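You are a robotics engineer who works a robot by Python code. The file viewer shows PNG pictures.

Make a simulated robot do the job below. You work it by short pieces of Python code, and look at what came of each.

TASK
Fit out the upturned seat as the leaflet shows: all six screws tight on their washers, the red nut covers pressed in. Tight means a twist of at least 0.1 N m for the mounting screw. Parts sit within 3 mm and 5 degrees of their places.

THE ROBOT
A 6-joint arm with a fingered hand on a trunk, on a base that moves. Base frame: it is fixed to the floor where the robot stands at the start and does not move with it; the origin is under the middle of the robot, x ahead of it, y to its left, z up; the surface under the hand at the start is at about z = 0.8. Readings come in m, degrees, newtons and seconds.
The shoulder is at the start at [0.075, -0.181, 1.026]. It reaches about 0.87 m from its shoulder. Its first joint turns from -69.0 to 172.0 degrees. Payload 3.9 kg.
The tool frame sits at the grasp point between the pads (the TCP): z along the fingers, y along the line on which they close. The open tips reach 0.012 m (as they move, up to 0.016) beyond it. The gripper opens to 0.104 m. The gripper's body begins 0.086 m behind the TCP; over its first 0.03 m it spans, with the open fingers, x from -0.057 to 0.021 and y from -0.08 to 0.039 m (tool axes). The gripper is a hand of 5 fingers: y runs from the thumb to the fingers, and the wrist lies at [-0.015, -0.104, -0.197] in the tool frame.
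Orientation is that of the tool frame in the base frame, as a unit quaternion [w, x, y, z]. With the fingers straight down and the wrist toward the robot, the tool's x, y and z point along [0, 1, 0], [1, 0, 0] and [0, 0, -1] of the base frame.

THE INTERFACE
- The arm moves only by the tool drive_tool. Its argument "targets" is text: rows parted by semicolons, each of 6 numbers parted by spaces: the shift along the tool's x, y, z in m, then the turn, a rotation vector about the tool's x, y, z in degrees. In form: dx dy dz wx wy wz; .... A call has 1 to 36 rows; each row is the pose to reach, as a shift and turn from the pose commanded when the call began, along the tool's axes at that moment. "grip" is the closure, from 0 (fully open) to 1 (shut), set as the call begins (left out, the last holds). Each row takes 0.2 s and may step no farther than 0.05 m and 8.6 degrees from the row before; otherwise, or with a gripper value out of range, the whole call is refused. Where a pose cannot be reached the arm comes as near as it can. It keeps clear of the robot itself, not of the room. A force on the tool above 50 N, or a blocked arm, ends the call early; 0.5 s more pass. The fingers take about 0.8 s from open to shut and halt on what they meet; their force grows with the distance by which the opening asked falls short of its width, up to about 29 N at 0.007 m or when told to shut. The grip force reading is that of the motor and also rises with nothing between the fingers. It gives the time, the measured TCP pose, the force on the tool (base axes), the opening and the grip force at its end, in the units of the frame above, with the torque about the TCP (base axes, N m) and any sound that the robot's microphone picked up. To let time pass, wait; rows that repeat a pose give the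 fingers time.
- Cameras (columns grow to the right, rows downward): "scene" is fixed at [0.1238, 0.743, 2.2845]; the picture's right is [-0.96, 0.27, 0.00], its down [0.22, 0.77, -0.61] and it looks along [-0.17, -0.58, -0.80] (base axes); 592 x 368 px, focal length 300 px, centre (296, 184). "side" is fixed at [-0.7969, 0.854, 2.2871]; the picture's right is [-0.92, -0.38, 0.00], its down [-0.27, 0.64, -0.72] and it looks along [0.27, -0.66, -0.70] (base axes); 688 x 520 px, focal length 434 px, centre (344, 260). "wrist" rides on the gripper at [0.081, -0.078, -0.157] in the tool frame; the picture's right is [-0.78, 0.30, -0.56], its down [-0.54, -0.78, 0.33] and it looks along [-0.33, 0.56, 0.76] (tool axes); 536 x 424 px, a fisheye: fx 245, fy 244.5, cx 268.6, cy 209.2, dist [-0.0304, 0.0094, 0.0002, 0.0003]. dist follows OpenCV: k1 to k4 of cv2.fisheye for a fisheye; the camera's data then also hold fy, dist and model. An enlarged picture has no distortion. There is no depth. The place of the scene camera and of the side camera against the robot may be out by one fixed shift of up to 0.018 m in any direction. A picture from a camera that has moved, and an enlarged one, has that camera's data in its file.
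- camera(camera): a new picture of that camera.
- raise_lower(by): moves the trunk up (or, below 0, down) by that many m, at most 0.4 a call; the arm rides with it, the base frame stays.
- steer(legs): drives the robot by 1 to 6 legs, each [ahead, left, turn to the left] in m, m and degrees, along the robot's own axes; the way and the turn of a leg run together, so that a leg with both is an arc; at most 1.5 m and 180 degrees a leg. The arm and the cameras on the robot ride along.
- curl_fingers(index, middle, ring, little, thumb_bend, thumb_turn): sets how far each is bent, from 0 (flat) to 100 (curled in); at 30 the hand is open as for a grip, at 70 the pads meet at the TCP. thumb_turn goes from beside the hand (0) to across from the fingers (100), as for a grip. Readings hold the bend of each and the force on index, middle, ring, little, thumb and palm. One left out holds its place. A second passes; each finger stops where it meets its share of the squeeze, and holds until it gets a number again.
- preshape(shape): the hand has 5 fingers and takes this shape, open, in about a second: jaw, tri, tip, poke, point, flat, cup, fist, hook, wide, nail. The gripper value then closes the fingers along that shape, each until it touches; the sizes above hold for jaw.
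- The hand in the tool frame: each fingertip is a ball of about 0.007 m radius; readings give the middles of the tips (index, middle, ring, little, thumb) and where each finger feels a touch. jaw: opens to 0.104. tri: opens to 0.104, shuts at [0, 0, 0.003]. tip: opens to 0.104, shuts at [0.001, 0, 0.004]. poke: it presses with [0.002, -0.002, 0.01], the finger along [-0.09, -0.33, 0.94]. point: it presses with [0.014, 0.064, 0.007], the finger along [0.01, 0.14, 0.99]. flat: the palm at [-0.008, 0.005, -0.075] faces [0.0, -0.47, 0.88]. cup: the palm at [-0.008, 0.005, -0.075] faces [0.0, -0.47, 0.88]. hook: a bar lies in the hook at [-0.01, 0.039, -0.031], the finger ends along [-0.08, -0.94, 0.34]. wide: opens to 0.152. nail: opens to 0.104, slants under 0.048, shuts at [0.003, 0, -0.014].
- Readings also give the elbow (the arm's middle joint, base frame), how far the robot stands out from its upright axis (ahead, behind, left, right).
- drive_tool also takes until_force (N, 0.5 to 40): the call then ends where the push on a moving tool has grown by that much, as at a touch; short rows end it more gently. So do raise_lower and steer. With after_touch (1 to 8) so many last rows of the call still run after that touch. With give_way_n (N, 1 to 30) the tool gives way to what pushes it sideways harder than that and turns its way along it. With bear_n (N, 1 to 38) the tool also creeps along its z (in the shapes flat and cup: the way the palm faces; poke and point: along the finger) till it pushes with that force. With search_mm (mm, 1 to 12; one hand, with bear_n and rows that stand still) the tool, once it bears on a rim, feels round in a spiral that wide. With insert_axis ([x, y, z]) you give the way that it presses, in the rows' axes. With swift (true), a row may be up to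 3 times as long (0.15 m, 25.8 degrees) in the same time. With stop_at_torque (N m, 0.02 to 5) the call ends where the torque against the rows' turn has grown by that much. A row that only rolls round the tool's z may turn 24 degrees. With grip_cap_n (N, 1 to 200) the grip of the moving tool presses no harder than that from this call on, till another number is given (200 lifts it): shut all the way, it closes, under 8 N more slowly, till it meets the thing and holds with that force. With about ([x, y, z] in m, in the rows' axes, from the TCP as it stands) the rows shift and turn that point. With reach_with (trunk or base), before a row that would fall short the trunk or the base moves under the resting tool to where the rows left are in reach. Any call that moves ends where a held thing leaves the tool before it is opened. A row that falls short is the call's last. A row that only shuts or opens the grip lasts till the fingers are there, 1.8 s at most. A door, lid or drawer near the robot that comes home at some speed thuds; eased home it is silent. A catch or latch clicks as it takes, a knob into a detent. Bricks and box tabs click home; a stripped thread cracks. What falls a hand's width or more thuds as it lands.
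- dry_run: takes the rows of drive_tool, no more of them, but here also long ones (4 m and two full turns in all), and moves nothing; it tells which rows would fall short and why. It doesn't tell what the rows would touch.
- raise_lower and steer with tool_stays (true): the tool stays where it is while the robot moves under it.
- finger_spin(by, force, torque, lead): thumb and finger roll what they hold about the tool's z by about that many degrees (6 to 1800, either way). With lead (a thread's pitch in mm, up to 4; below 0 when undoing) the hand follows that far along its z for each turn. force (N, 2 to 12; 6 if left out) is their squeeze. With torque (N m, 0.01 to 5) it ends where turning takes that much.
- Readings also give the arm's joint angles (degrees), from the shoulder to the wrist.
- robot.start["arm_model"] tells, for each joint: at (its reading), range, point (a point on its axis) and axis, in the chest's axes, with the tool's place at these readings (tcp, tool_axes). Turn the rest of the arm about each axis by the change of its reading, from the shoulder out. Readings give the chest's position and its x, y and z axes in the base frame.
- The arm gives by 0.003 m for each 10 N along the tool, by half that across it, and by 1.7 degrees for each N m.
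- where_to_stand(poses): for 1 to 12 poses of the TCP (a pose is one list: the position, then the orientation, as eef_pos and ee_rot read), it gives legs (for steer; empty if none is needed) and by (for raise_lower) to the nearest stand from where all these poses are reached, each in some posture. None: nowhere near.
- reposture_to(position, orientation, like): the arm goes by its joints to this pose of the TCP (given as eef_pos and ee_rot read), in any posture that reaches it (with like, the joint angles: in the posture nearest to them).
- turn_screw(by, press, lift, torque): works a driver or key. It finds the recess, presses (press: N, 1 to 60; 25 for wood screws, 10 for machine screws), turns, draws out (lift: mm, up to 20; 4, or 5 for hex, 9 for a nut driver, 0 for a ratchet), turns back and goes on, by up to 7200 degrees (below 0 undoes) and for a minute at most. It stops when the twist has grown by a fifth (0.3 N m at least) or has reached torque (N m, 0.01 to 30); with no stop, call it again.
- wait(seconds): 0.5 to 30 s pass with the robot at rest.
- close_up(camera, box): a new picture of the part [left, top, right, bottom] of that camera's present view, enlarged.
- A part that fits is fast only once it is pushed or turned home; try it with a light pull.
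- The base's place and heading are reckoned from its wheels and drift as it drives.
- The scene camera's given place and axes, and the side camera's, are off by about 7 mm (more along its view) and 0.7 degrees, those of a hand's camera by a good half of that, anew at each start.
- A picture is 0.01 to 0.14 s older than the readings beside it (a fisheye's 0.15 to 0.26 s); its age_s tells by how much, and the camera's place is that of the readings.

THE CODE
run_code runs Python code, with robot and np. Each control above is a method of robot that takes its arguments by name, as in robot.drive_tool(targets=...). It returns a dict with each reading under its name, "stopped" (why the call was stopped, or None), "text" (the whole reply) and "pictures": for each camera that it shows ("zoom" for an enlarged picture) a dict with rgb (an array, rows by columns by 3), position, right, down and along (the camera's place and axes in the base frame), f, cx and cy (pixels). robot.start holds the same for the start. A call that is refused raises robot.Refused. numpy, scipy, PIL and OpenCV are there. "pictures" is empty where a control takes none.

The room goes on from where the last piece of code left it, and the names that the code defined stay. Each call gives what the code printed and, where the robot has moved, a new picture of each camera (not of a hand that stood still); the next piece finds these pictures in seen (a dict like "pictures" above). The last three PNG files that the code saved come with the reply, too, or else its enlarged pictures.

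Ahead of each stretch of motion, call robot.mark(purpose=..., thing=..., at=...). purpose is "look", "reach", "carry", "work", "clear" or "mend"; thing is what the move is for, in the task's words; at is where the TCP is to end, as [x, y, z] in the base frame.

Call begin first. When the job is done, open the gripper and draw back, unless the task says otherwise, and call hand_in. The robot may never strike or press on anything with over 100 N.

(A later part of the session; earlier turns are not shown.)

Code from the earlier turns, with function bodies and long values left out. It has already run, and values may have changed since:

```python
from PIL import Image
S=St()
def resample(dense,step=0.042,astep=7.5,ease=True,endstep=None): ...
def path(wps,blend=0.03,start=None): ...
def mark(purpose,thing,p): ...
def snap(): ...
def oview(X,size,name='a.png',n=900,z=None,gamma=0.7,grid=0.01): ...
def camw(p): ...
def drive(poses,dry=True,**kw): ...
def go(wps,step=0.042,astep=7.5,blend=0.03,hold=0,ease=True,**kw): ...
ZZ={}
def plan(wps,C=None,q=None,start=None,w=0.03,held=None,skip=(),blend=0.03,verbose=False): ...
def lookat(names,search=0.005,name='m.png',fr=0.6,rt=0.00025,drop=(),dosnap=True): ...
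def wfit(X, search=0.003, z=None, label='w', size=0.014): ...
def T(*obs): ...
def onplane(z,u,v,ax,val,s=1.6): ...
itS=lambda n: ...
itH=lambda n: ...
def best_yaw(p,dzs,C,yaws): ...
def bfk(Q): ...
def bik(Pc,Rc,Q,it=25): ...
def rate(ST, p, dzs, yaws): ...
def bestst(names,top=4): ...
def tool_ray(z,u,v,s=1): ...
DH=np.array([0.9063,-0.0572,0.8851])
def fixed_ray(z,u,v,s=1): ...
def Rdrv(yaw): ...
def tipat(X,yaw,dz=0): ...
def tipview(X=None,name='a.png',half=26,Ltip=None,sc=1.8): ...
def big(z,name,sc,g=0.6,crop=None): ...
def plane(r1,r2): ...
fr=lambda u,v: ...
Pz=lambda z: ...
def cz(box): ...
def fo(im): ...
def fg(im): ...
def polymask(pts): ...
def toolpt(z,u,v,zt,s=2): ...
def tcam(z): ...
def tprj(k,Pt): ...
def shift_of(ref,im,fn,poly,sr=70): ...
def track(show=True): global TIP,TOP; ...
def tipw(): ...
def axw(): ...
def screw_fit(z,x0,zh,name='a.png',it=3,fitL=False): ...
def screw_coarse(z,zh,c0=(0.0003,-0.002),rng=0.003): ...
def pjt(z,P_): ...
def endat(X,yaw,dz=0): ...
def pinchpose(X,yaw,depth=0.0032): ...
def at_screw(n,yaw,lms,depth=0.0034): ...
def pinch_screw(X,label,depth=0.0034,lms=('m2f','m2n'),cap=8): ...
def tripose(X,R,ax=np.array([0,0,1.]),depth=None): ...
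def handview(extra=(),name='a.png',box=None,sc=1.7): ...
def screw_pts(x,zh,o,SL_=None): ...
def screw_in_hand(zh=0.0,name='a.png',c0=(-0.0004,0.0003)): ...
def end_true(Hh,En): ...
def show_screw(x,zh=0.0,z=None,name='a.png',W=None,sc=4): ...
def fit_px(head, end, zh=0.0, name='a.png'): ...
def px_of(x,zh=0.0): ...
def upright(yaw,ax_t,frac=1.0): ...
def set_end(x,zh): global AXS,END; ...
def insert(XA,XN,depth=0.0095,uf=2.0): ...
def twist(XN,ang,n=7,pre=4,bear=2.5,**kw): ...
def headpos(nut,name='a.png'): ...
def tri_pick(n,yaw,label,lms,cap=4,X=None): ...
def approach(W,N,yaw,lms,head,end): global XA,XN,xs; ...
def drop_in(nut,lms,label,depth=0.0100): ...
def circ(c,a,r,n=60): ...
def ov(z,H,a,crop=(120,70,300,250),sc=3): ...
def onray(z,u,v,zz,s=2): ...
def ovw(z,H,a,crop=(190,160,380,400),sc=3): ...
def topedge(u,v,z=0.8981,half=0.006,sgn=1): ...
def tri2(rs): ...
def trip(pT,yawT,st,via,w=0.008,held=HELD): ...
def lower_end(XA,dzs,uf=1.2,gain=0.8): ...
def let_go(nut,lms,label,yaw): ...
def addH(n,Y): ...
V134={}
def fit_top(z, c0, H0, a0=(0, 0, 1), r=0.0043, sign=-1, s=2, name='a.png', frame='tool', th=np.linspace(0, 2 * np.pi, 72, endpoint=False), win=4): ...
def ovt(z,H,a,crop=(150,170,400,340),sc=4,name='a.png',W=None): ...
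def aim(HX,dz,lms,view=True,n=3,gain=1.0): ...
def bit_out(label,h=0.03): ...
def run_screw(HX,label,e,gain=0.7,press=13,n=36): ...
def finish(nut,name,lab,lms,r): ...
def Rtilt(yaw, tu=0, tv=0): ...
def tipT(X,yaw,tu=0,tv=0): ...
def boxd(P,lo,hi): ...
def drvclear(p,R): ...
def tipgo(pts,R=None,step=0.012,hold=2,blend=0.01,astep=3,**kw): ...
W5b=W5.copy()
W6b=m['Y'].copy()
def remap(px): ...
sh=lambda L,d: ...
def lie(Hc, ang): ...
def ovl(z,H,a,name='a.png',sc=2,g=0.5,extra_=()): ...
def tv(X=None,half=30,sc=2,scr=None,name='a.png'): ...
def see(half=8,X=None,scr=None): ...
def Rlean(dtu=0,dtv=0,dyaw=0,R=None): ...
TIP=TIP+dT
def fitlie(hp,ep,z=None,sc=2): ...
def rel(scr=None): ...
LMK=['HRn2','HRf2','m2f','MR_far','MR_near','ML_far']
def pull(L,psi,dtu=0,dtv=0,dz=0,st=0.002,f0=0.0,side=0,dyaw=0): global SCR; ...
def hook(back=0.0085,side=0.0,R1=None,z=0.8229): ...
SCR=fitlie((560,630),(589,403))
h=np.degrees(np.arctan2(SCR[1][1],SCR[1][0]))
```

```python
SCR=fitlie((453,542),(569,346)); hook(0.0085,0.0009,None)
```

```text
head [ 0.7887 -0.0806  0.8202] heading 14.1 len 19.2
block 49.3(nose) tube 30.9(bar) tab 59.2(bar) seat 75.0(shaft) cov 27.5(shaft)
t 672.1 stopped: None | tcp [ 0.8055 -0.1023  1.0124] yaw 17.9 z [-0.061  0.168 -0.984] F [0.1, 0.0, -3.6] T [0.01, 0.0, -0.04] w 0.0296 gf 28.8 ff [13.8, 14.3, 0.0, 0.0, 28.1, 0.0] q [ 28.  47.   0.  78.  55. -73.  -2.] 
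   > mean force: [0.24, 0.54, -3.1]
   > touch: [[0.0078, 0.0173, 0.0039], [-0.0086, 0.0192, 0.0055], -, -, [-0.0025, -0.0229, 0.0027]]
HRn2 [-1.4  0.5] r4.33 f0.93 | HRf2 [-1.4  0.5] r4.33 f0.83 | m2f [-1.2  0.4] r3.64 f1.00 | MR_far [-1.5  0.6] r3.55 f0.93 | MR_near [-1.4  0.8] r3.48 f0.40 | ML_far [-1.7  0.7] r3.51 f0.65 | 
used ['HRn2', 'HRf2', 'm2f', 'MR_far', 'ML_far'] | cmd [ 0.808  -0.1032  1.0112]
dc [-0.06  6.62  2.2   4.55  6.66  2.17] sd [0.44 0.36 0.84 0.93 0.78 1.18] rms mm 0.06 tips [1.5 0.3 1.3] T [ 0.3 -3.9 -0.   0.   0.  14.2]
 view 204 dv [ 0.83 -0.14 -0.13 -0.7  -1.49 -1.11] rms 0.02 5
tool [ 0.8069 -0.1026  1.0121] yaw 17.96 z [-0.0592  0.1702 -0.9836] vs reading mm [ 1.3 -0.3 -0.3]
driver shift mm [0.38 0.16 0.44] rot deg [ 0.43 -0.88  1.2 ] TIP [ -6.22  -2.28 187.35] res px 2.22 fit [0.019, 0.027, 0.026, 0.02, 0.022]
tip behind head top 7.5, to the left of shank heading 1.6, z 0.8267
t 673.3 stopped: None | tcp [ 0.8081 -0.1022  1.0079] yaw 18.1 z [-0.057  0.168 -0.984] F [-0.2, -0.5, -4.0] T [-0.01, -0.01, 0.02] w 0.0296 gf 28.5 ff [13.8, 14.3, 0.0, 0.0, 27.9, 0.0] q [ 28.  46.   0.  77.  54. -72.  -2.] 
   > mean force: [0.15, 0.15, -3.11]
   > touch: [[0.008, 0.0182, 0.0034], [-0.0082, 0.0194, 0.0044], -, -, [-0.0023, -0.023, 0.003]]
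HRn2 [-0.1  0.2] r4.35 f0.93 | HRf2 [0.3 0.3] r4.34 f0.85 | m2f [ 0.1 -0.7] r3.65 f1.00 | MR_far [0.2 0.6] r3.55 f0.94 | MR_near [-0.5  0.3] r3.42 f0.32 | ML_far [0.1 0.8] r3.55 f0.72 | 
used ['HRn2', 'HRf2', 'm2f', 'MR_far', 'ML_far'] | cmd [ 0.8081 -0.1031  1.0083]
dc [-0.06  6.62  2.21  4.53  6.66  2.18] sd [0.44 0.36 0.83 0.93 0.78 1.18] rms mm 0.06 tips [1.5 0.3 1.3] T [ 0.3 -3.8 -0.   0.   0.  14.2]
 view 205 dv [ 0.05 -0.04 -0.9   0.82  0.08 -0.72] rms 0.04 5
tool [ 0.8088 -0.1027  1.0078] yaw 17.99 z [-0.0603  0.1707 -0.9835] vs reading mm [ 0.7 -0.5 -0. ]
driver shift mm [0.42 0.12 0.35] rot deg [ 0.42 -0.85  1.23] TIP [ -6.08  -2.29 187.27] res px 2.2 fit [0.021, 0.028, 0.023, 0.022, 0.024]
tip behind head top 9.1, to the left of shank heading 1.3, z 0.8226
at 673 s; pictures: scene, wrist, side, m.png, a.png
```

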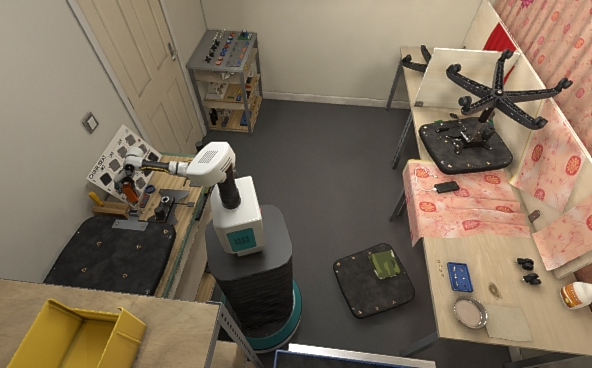

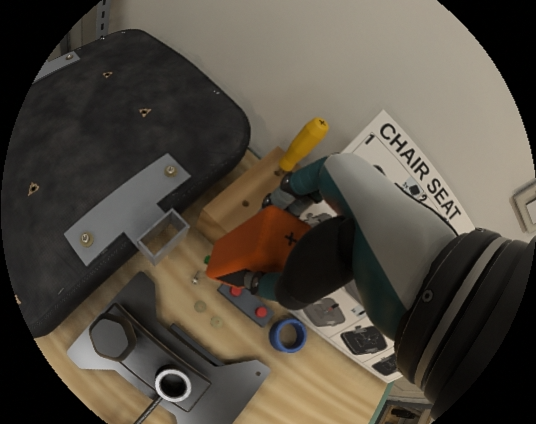

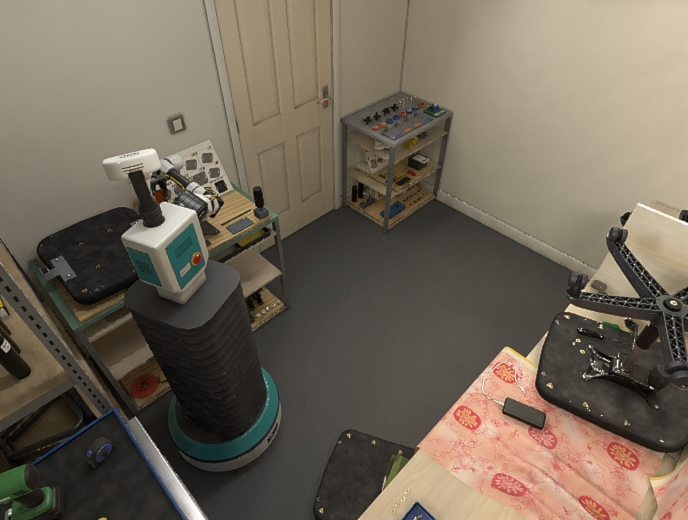

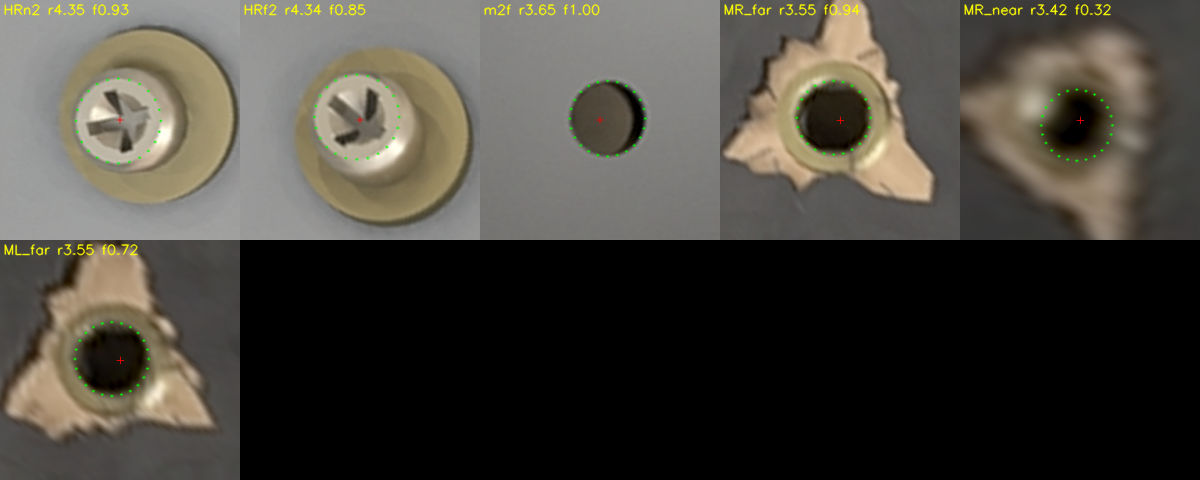

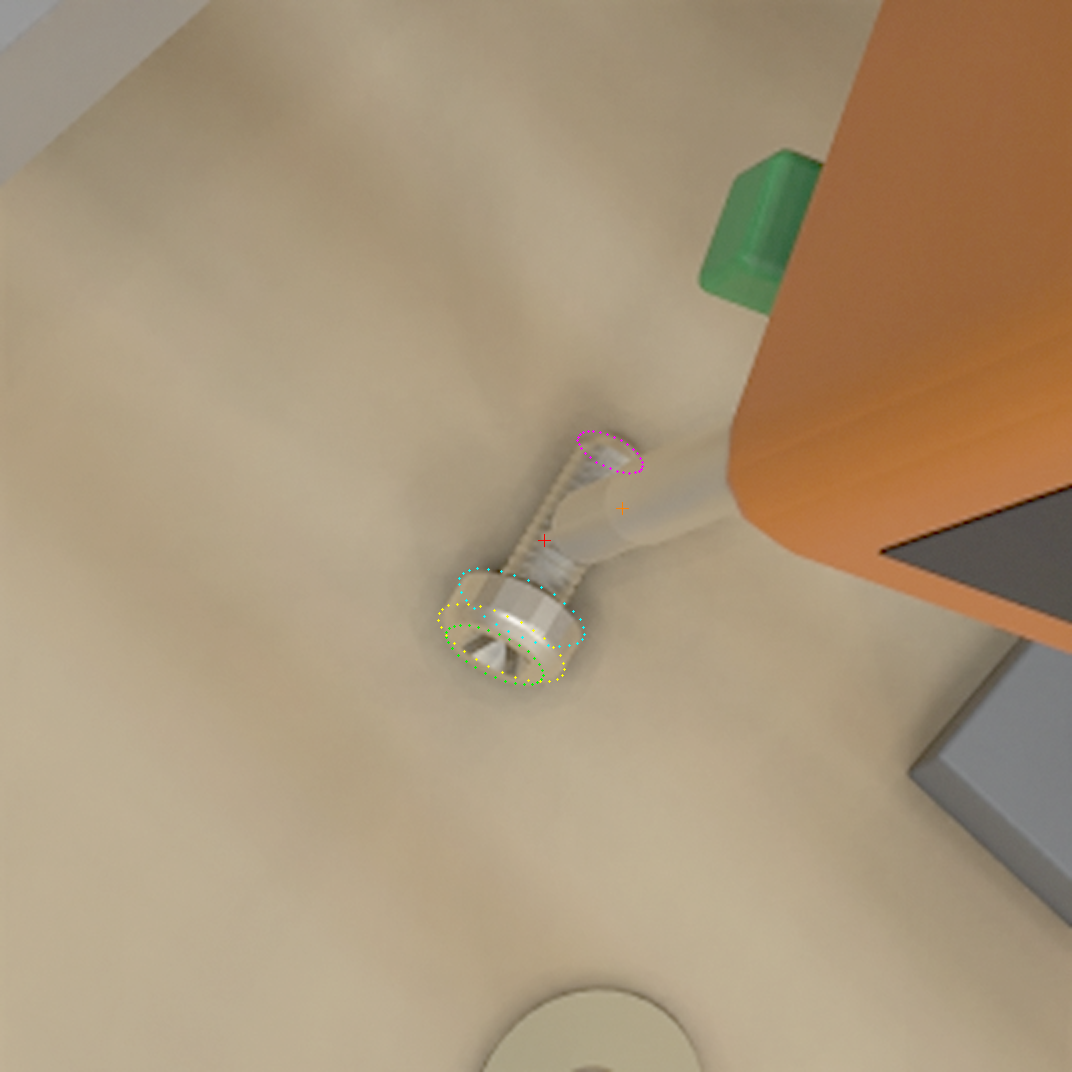

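```python
pull(0.026,196,side=-0.0008,st=0.0025)
```

```text
block 67.8(nose) tube 37.9(bar) tab 62.7(bar) seat 80.9(bar) cov 30.8(shaft)
t 676.1 stopped: None | tcp [ 0.7832 -0.1095  1.0089] yaw 17.9 z [-0.061  0.168 -0.984] F [-0.6, 0.6, -2.9] T [-0.01, -0.02, -0.02] w 0.0296 gf 29.4 ff [13.9, 14.3, 0.0, 0.1, 28.0, 0.1] q [ 20.  52.   0.  84.  59. -69.   2.] 
   > mean force: [-0.12, 0.28, -3.44]
   > touch: [[0.0082, 0.0175, 0.0037], [-0.0081, 0.0198, 0.0049], -, -, [-0.0015, -0.0231, 0.0031]]
HRn2 [ 0.6 -0.1] r4.33 f0.96 | HRf2 [ 0.6 -0.1] r4.33 f0.82 | m2f [ 0.7 -0.2] r3.64 f1.00 | MR_far [0.5 0. ] r3.54 f0.99 | MR_near [ 0.5 -0.3] r3.42 f0.58 | ML_far [ 0.4 -0. ] r3.53 f0.71 | 
used ['HRn2', 'HRf2', 'm2f', 'MR_far', 'ML_far'] | cmd [ 0.784  -0.1106  1.0078]
dc [-0.06  6.62  2.19  4.56  6.64  2.15] sd [0.44 0.36 0.83 0.92 0.78 1.17] rms mm 0.06 tips [1.5 0.3 1.3] T [ 0.3 -3.8 -0.   0.   0.  14.1]
 view 206 dv [-0.67  0.18 -0.07 -0.05 -0.28 -0.54] rms 0.03 5
tool [ 0.7843 -0.1109  1.0088] yaw 17.95 z [-0.0585  0.1697 -0.9838] vs reading mm [ 1.1 -1.4 -0.1]
driver shift mm [0.33 0.21 0.56] rot deg [ 0.42 -1.02  1.27] TIP [ -6.75  -2.23 187.45] res px 1.89 fit [0.023, 0.021, 0.028, 0.024, 0.022]
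tip [ 0.7733 -0.0861  0.8232] [-0.056  0.145 -0.988] block 67.6(nose) tube 38.5(bar) tab 63.5(bar) seat 81.7(bar) cov 29.7(shaft)
at 676 s; pictures: scene, wrist, side, m.png, a.png
```

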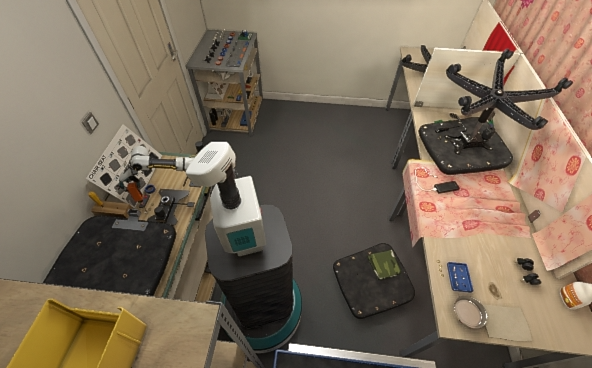

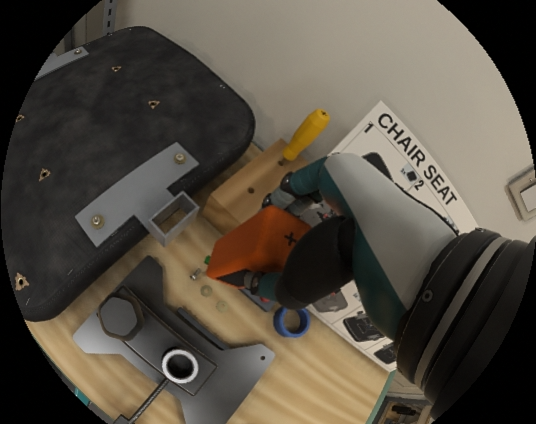

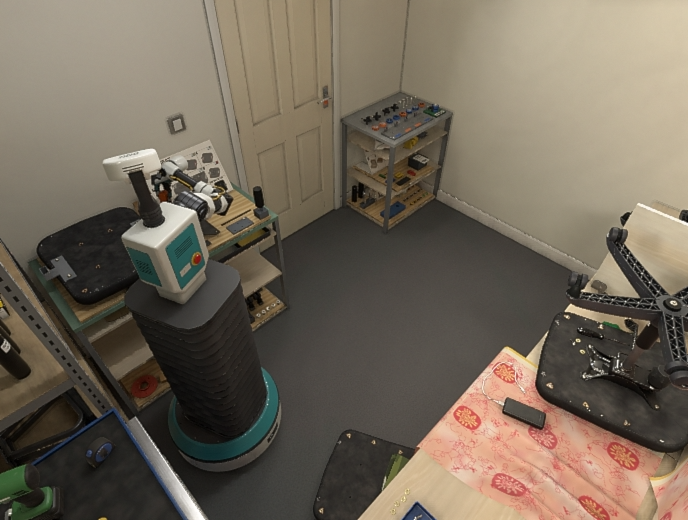

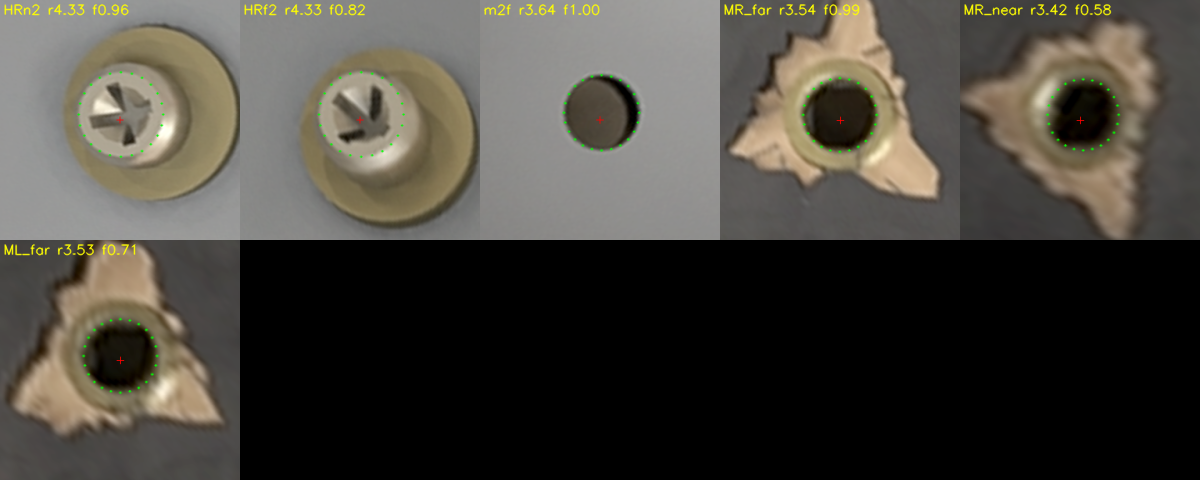

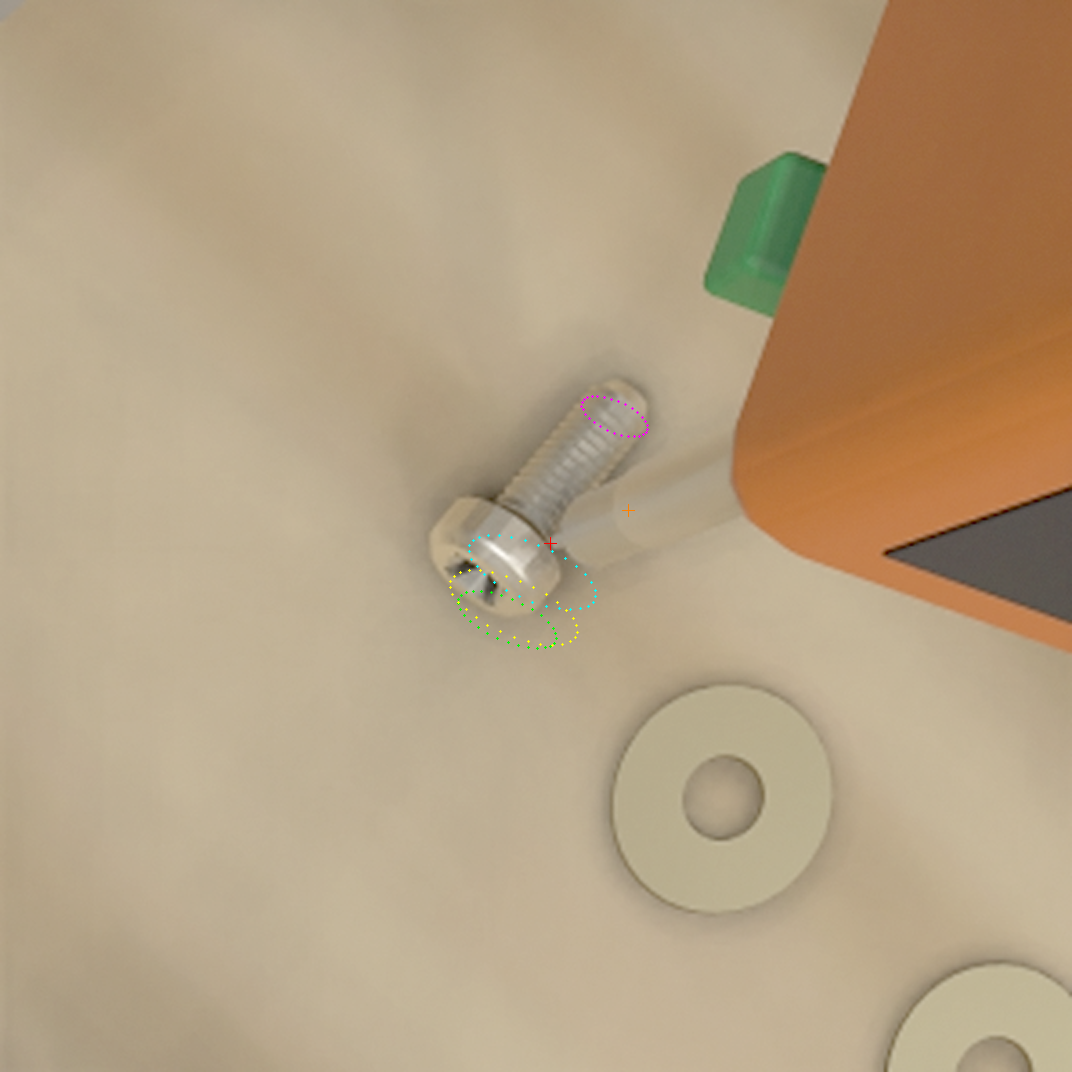

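```python
SCR=fitlie((478,578),(617,402)); LOST=SCR
m=wfit(W6b,search=0.003); print('w6',m['Y'],m['fr']); W6b=m['Y'].copy()
m=wfit(W5b,search=0.003); print('w5',m['Y'],m['fr']); W5b=m['Y'].copy()
t0=tipw(); wps=[(t0+[0.002,-0.001,0.02]-S.Rw@TIP,S.Rw),tipT([0.83,-0.072,0.903],2,0,-2),tipT([0.895,-0.058,0.90],-6),tipT(DH+[0,0,0.007],-6)]
print(plan(wps,w=0.015,skip=('driver',),blend=0.015))
print(min((float(s.split('(')[0]),s) for p,R in resample(path(wps,0.015,(S.pw,S.Rw)),0.008)[:-3] for s in drvclear(p,R).split()[1::2]))
mark('carry','power driver back to its block',np.array([0.906,-0.058,1.01]))
r=go(wps,step=0.035,blend=0.015,hold=2)
lookat(LMK); track(); print('tip-hole',(tipw()-DH)*1000,axw().round(3)); tipview(DH,half=14,sc=2)
```

```text
head [ 0.7681 -0.0837  0.8202] heading 5.8 len 18.8
w6 [ 0.7697 -0.111   0.8161] 0.4722222222222222
w5 [ 0.768  -0.144   0.8161] 0.4444444444444444
n 7 margin 31 err 0.0002 elbow_z 1.14 maxdq 13 det -31..-19 q [ 58.  25.   0.  49.   8. -72.  11.]
    leaf 0.048(tip@6), ydrv 0.074(tip@6), wall 0.076(hand7@6), tubeR 0.103(tip@0)
(13.6, '13.6(shaft)')
t 678.0 stopped: None | tcp [ 0.9048 -0.0565  1.0785] yaw -6.1 z [ 0.006  0.025 -1.   ] F [0.1, -0.2, -3.1] T [-0.02, -0.02, 0.02] w 0.0289 gf 28.9 ff [13.8, 13.8, 0.0, 0.1, 27.6, 0.0] q [ 57.  25.   0.  52.   8. -74.  12.] 
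   > mean force: [0.47, -0.5, -3.85]
   > touch: [[0.0076, 0.0193, 0.0037], [-0.0092, 0.0205, 0.0054], -, -, [-0.0012, -0.0231, 0.0033]]
HRn2 [ 1.6 -2.4] r4.35 f1.00 | HRf2 [ 0.6 -2.5] r4.31 f0.89 | m2f [ 1.  -1.5] r3.61 f0.82 | MR_far [ 0.6 -3.4] r3.52 f0.93 | 
used ['HRn2', 'HRf2', 'm2f', 'MR_far'] | cmd [ 0.9078 -0.0552  1.0797]
dc [-0.01  6.62  2.12  4.53  6.6   2.15] sd [0.43 0.36 0.83 0.92 0.78 1.17] rms mm 0.06 tips [1.5 0.4 1.3] T [ 0.2 -3.8 -0.   0.   0.  14.2]
 view 207 dv [-0.2   1.45  1.92  2.56  1.74  1.07] rms 0.02 4
tool [ 0.9058 -0.0553  1.0796] yaw -6.08 z [ 0.0047  0.0301 -0.9995] vs reading mm [1.  1.2 1.1]
driver shift mm [0.43 0.17 0.35] rot deg [ 0.5  -0.18  1.55] TIP [ -3.89  -2.52 187.32] res px 2.15 fit [0.022, 0.019, 0.06, 0.026, 0.016]
tip-hole [-2.5304  3.969   7.1616] [-0.003  0.021 -1.   ]
(255, 0, 0) [559.8 526.4]
(255, 0, 255) [559.8 526.4]
(0, 255, 0) [590.3 523.7]
at 678 s; pictures: scene, wrist, side, m.png, a.png
```

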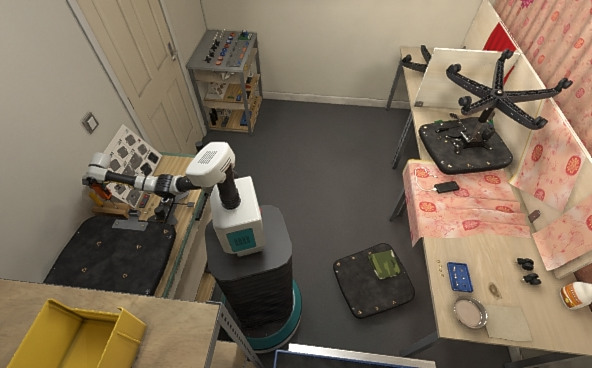

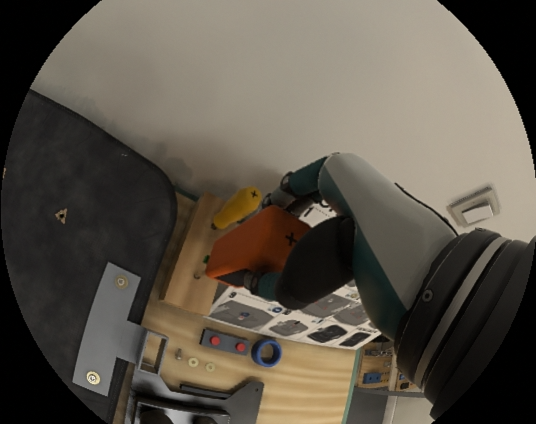

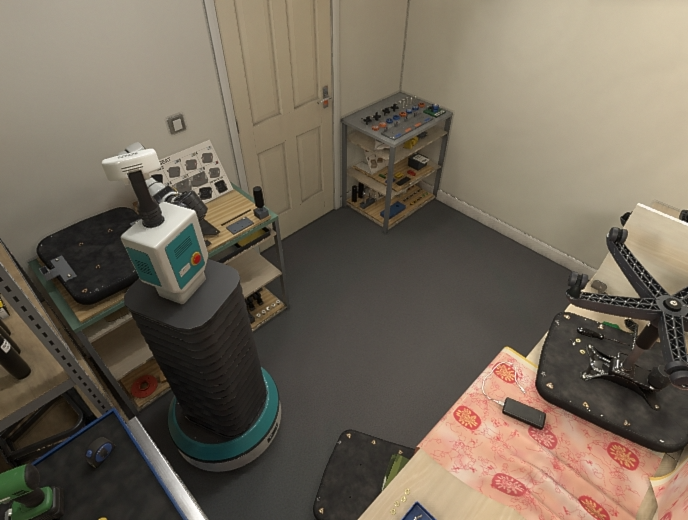

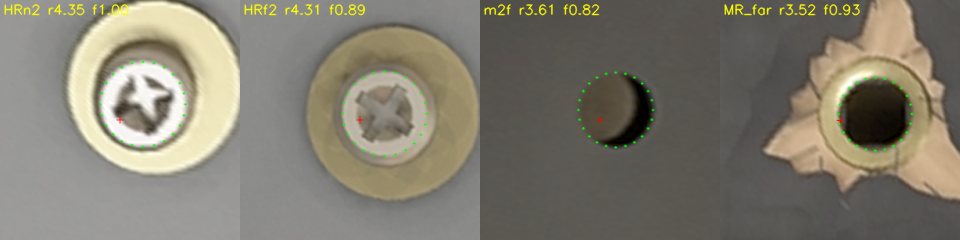

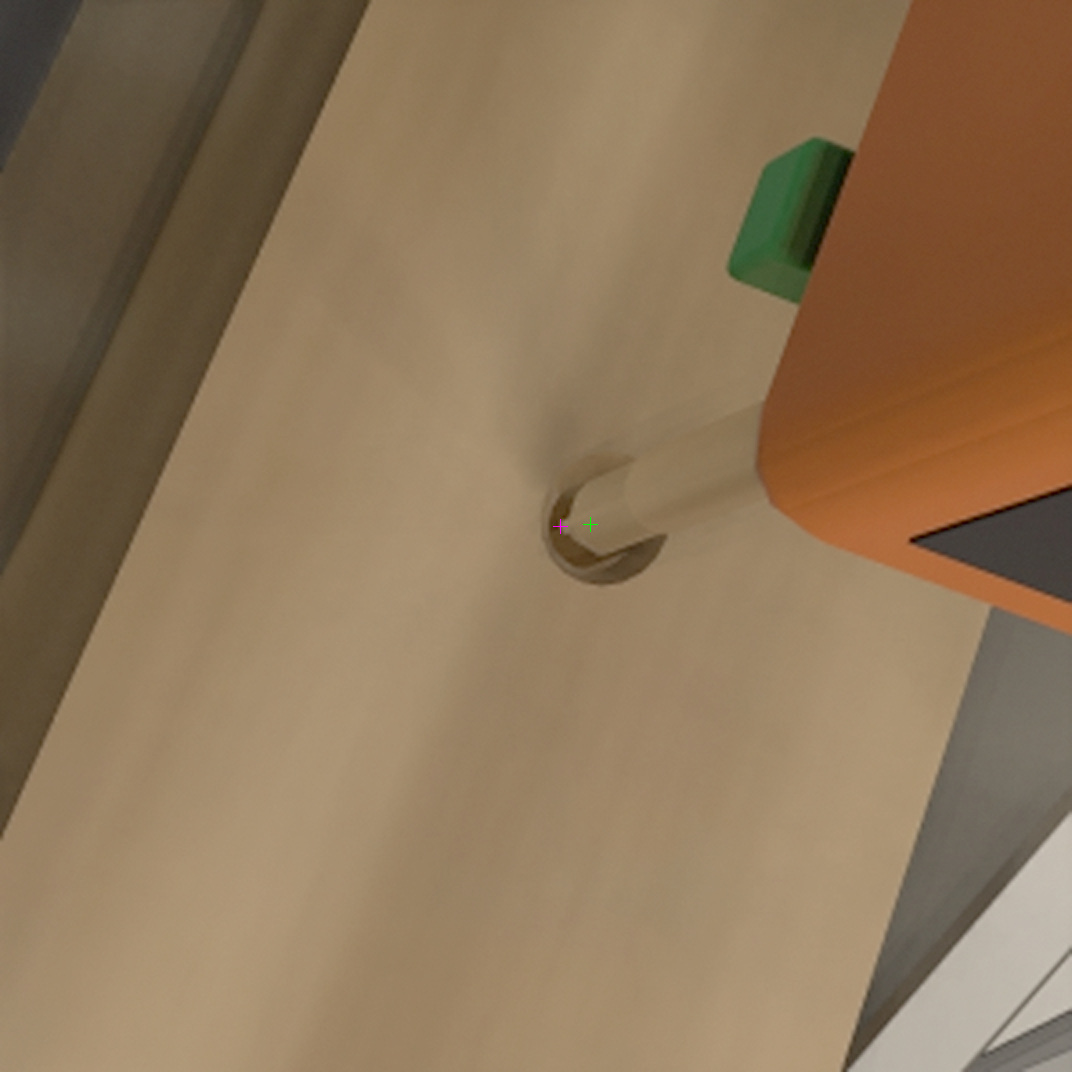

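```python
DH2=onray(S.zt,604,519,0.8851); print(DH2,DH); R1=Rdrv(-6)
ps=[(DH2+[0,0,0.004]-R1@TIP,R1)]*1; ps=[((S.pw+ps[0][0])/2,R1),ps[0],(DH2+[0,0,0.002]-R1@TIP,R1),(DH2+[0,0,0.002]-R1@TIP,R1),(DH2+[0,0,0.002]-R1@TIP,R1)]
drive(ps,dry=False); lookat(LMK); track(); e=tipw()-DH2; print('tip-hole',e*1000,axw().round(3)); tipview(DH2,half=14,sc=1.5)
if np.hypot(*e[:2])<0.0028:
    p0=S.pw-np.r_[e[:2],0]; R0=S.Rw.copy(); dzs=[0.002,0.006]+list(np.arange(0.011,0.072,0.005))+[0.074,0.077]
    r=drive([(p0-[0,0,z],R0) for z in dzs],dry=False,until_force=3); snap(); print(S.pw)
```

```text
[ 0.907  -0.0582  0.8851] [ 0.9063 -0.0572  0.8851]
t 679.2 stopped: None | tcp [ 0.9081 -0.0561  1.0739] yaw -5.4 z [ 0.006  0.001 -1.   ] F [-0.8, -0.3, -2.8] T [0.04, -0.02, 0.02] w 0.0289 gf 28.8 ff [14.0, 13.7, 0.0, 0.1, 27.7, 0.0] q [ 57.  25.   0.  51.   7. -73.  11.] 
   > mean force: [0.23, -0.08, -3.28]
   > touch: [[0.008, 0.0185, 0.0048], [-0.0087, 0.02, 0.0045], -, -, [-0.0021, -0.0227, 0.0027]]
HRn2 [-0.1  0.1] r4.39 f0.99 | HRf2 [-0.7  0. ] r4.32 f0.92 | m2f [-0.4  1.2] r3.62 f0.75 | MR_far [-1.  -0.6] r3.54 f1.00 | 
used ['HRn2', 'HRf2', 'm2f', 'MR_far'] | cmd [ 0.9085 -0.0563  1.0745]
dc [-0.    6.62  2.13  4.5   6.6   2.15] sd [0.43 0.36 0.83 0.92 0.78 1.17] rms mm 0.06 tips [1.5 0.4 1.3] T [ 0.3 -3.8 -0.   0.  -0.  14.2]
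 view 208 dv [ 0.18  0.03  1.55 -0.5  -1.43  0.13] rms 0.03 4
tool [ 0.9102 -0.0569  1.0741] yaw -5.53 z [ 0.0062  0.003  -1.    ] vs reading mm [ 2.  -0.8  0.2]
driver shift mm [0.42 0.17 0.37] rot deg [ 0.54 -0.15  1.55] TIP [ -3.8   -2.65 187.34] res px 1.78 fit [0.023, 0.017, 0.048, 0.025, 0.016]
tip-hole [ 1.2829 -1.744   1.6503] [-0.002 -0.006 -1.   ]
(255, 0, 0) [418.4 395.3]
(255, 0, 255) [418.4 395.3]
(0, 255, 0) [394.4 403.1]
t 680.7 stopped: stopped in row 5: the force on the tool changed by as much as was asked; the commanded pose now lies on the row's line, as far along as the tool got | tcp [ 0.9083 -0.0537  1.0612] yaw -5.4 z [ 0.004  0.002 -1.   ] F [-1.0, 0.7, -3.1] T [0.01, -0.01, -0.02] w 0.0296 gf 29.1 ff [14.3, 14.0, 0.0, 0.0, 28.5, 0.0] q [ 56.  24.   0.  50.   7. -71.  11.] 
   > touch: [[0.0083, 0.0197, 0.0037], [-0.0088, 0.0198, 0.0053], -, -, [-0.0015, -0.0223, 0.0032]]
   > stopped in row 5: the force on the tool changed by as much as was asked; the commanded pose now lies on the row's line, as far along as the tool got
[ 0.9083 -0.0537  1.0612]
at 681 s; pictures: scene, wrist, side, m.png, a.png
```

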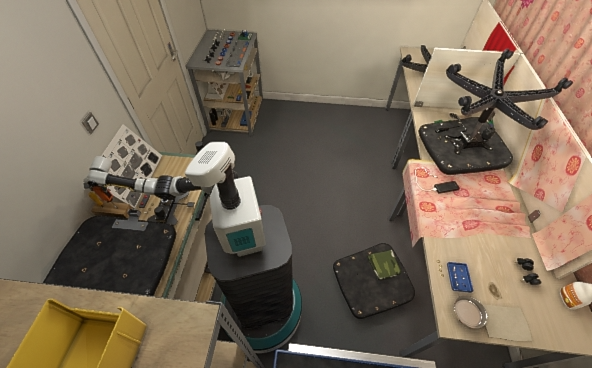

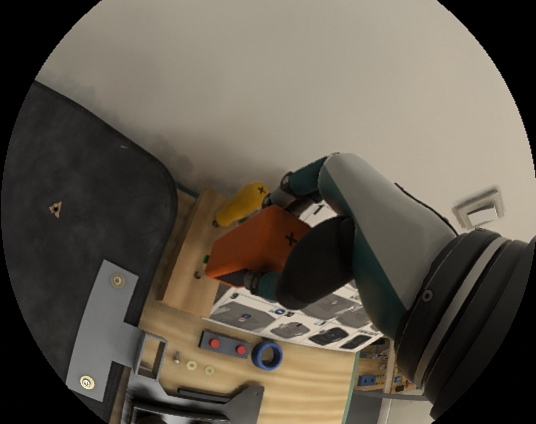

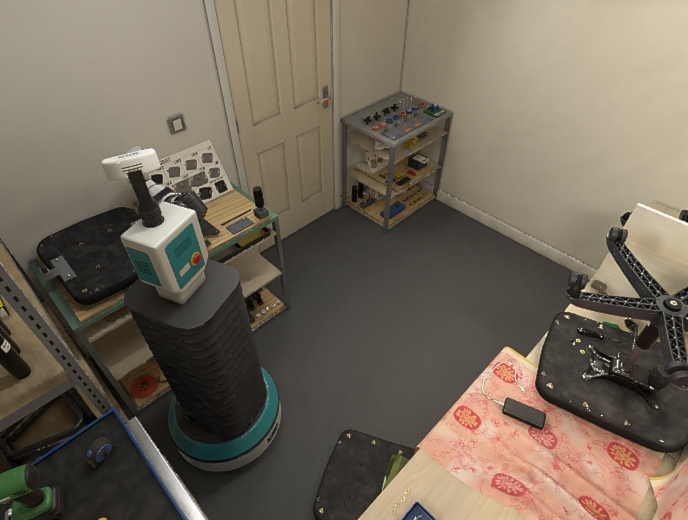

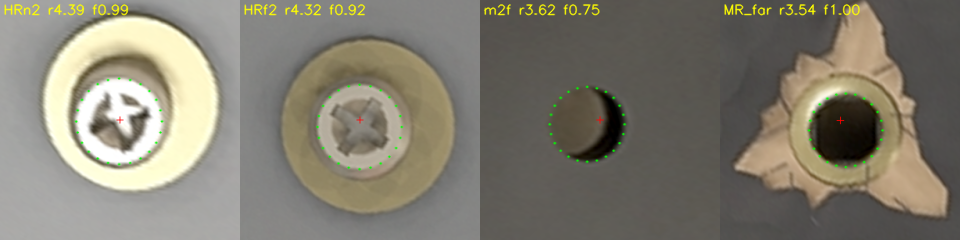

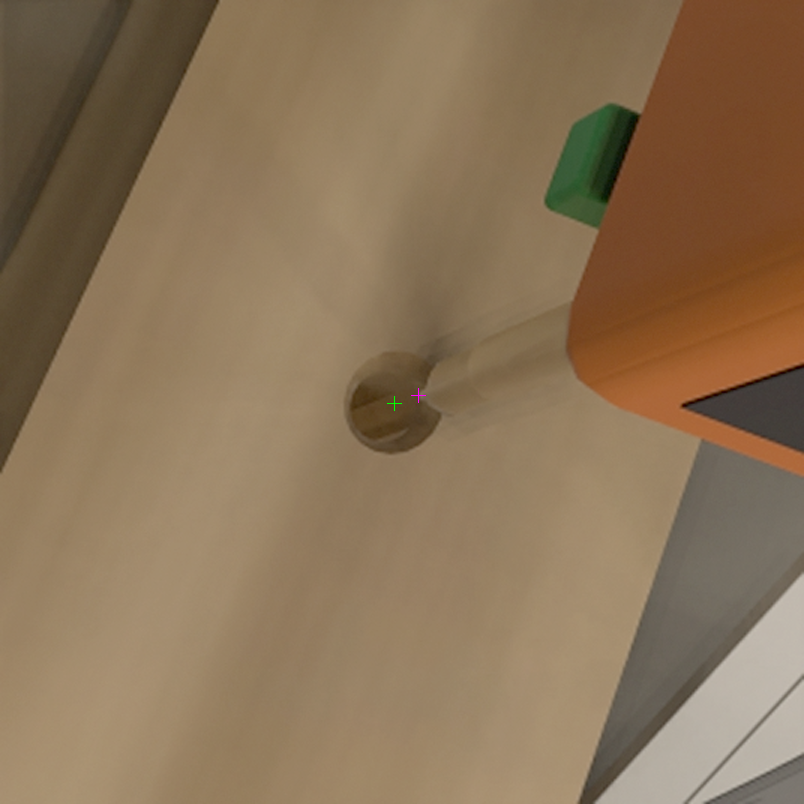

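```python
lookat(LMK); track(); a=axw(); t=tipw(); e=t+a*(0.8851-t[2])/a[2]-DH2; print('shaft-hole',e*1000,a.round(3),t); tipview(DH2,half=14,sc=1.5)
```

```text
HRn2 [2.2 1.4] r4.36 f1.00 | HRf2 [1.4 1.5] r4.31 f0.90 | m2f [2.2 3.2] r3.62 f0.81 | MR_far [0.9 0.7] r3.52 f1.00 | 
used ['HRn2', 'HRf2', 'm2f', 'MR_far'] | cmd [ 0.9083 -0.0537  1.0612]
dc [-0.01  6.63  2.2   4.43  6.61  2.2 ] sd [0.43 0.36 0.82 0.92 0.77 1.17] rms mm 0.06 tips [1.5 0.4 1.3] T [ 0.3 -3.9 -0.   0.  -0.  14.2]
 view 210 dv [-1.35 -1.23  2.07 -0.95  0.12 -0.69] rms 0.05 4
tool [ 0.9089 -0.0541  1.0613] yaw -5.51 z [ 0.005   0.0033 -1.    ] vs reading mm [ 0.6 -0.3  0.1]
driver shift mm [0.44 0.2  0.32] rot deg [0.57 0.   1.54] TIP [ -3.27  -2.7  187.3 ] res px 1.53 fit [0.017, 0.02, 0.038, 0.027, 0.01]
shaft-hole [-0.1299  1.755   0.    ] [-0.003 -0.003 -1.   ] [ 0.9069 -0.0564  0.874 ]
(255, 0, 0) [412.2 407.3]
(255, 0, 255) [412.2 407.3]
(0, 255, 0) [460.4 398.8]
at 681 s; pictures: m.png, a.png
```

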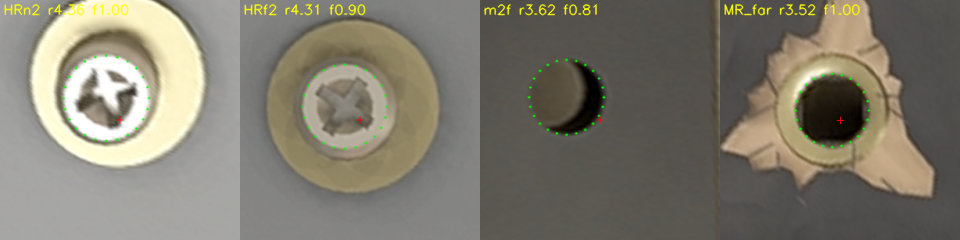

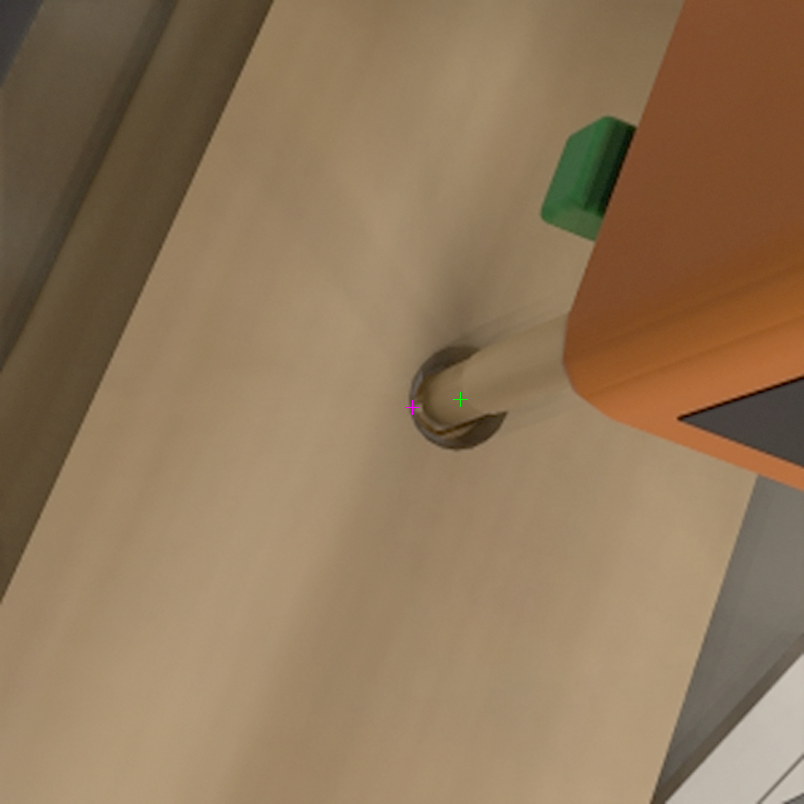

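```python
p0=S.pw-np.r_[e[:2]*0.9,0]; R0=S.Rw.copy(); dzs=[0.0,0.003]+list(np.arange(0.008,0.047,0.005))+[0.046,0.049,0.0515,0.054,0.056]
r=drive([(p0-[0,0,z],R0) for z in dzs],dry=False,until_force=3.5); lookat(LMK); track(); print(tipw(),axw().round(3))
```

```text
t 684.7 stopped: stopped in row 15: the force on the tool changed by as much as was asked; the commanded pose now lies on the row's line, as far along as the tool got | tcp [ 0.9094 -0.0563  1.0094] yaw -5.4 z [ 0.006  0.001 -1.   ] F [-1.0, 0.6, -0.6] T [0.02, 0.0, 0.01] w 0.0293 gf 28.6 ff [14.6, 13.2, 0.0, 0.0, 27.8, 0.1] q [ 54.  24.   0.  45.   7. -64.  12.] 
   > touch: [[0.0064, 0.0189, 0.0039], [-0.0071, 0.0205, 0.0055], -, -, [-0.0021, -0.0221, 0.0033]]
   > stopped in row 15: the force on the tool changed by as much as was asked; the commanded pose now lies on the row's line, as far along as the tool got
HRf2 [-0.8  0.1] r4.34 f0.90 | m2f [-0.5  0.7] r3.62 f0.68 | MR_far [-0.8  0.2] r3.57 f1.00 | 
used ['HRf2', 'm2f', 'MR_far'] | cmd [ 0.9094 -0.0563  1.0094]
dc [-0.01  6.63  2.18  4.44  6.61  2.17] sd [0.43 0.36 0.82 0.92 0.77 1.17] rms mm 0.06 tips [1.5 0.4 1.3] T [ 0.3 -3.8 -0.   0.  -0.  14.2]
 view 211 dv [ 0.65  0.29  0.12 -1.7  -0.38 -0.36] rms 0.01 3
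tool [ 0.9094 -0.0564  1.0081] yaw -5.56 z [ 0.0069  0.0029 -1.    ] vs reading mm [ 0.  -0.1 -1.4]
driver shift mm [0.7  0.26 0.18] rot deg [0.77 0.26 0.74] TIP [ -2.2   -3.25 187.16] res px 0.97 fit [0.015, 0.014, 0.04, 0.033, 0.016]
[ 0.9073 -0.0578  0.8209] [-0.004  0.002 -1.   ]
at 685 s; pictures: scene, wrist, side, m.png
```

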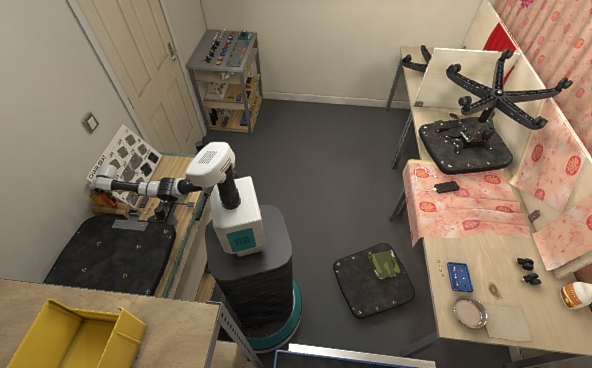

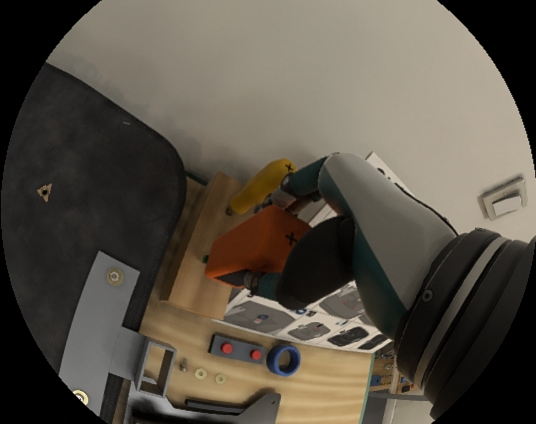

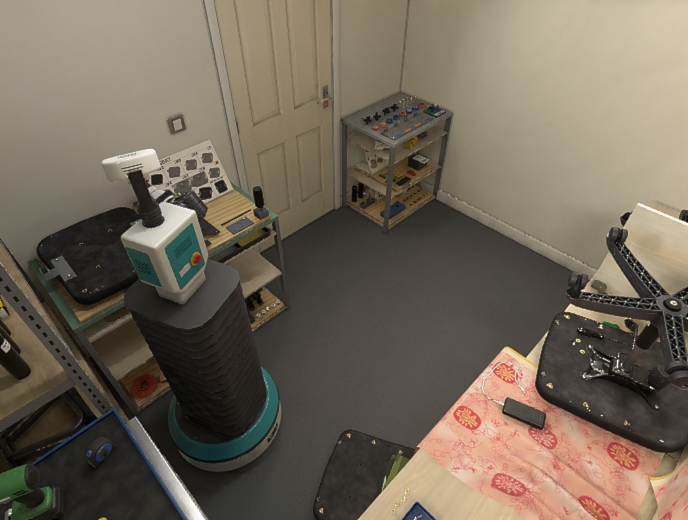

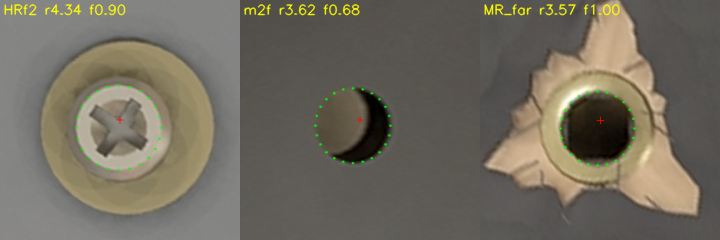

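```python
print({k:type(v) for k,v in V134.items()}); print(list(ZZ.keys()))
print(camw(V134['mech'])[0])
big(V134['mech'],'a.png',2,0.5)
oview(np.array([0.64,-0.135,0.832]),0.15,'b.png',1000,z=V134['mech'],gamma=0.5,grid=0.02)
z=robot.close_up(camera='side',box=[150,135,250,215])['pictures']['zoom']; Image.fromarray(z['rgb']).resize((1376,1040),Image.BICUBIC).save('c.png')
```

```text
{'s3': <class 'dict'>, 'mech': <class 'dict'>, 'sock': <class 'dict'>, 'knob': <class 'dict'>, 'cov': <class 'dict'>, 'ring': <class 'dict'>, 'lift': <class 'dict'>}
['drv', 'dhole', 'cov', 'ring', 'mech', 'sock', 'knob', 'w56', 'lost']
[ 0.6799 -0.038   1.1342]
at 685 s; pictures: a.png, b.png, c.png
```

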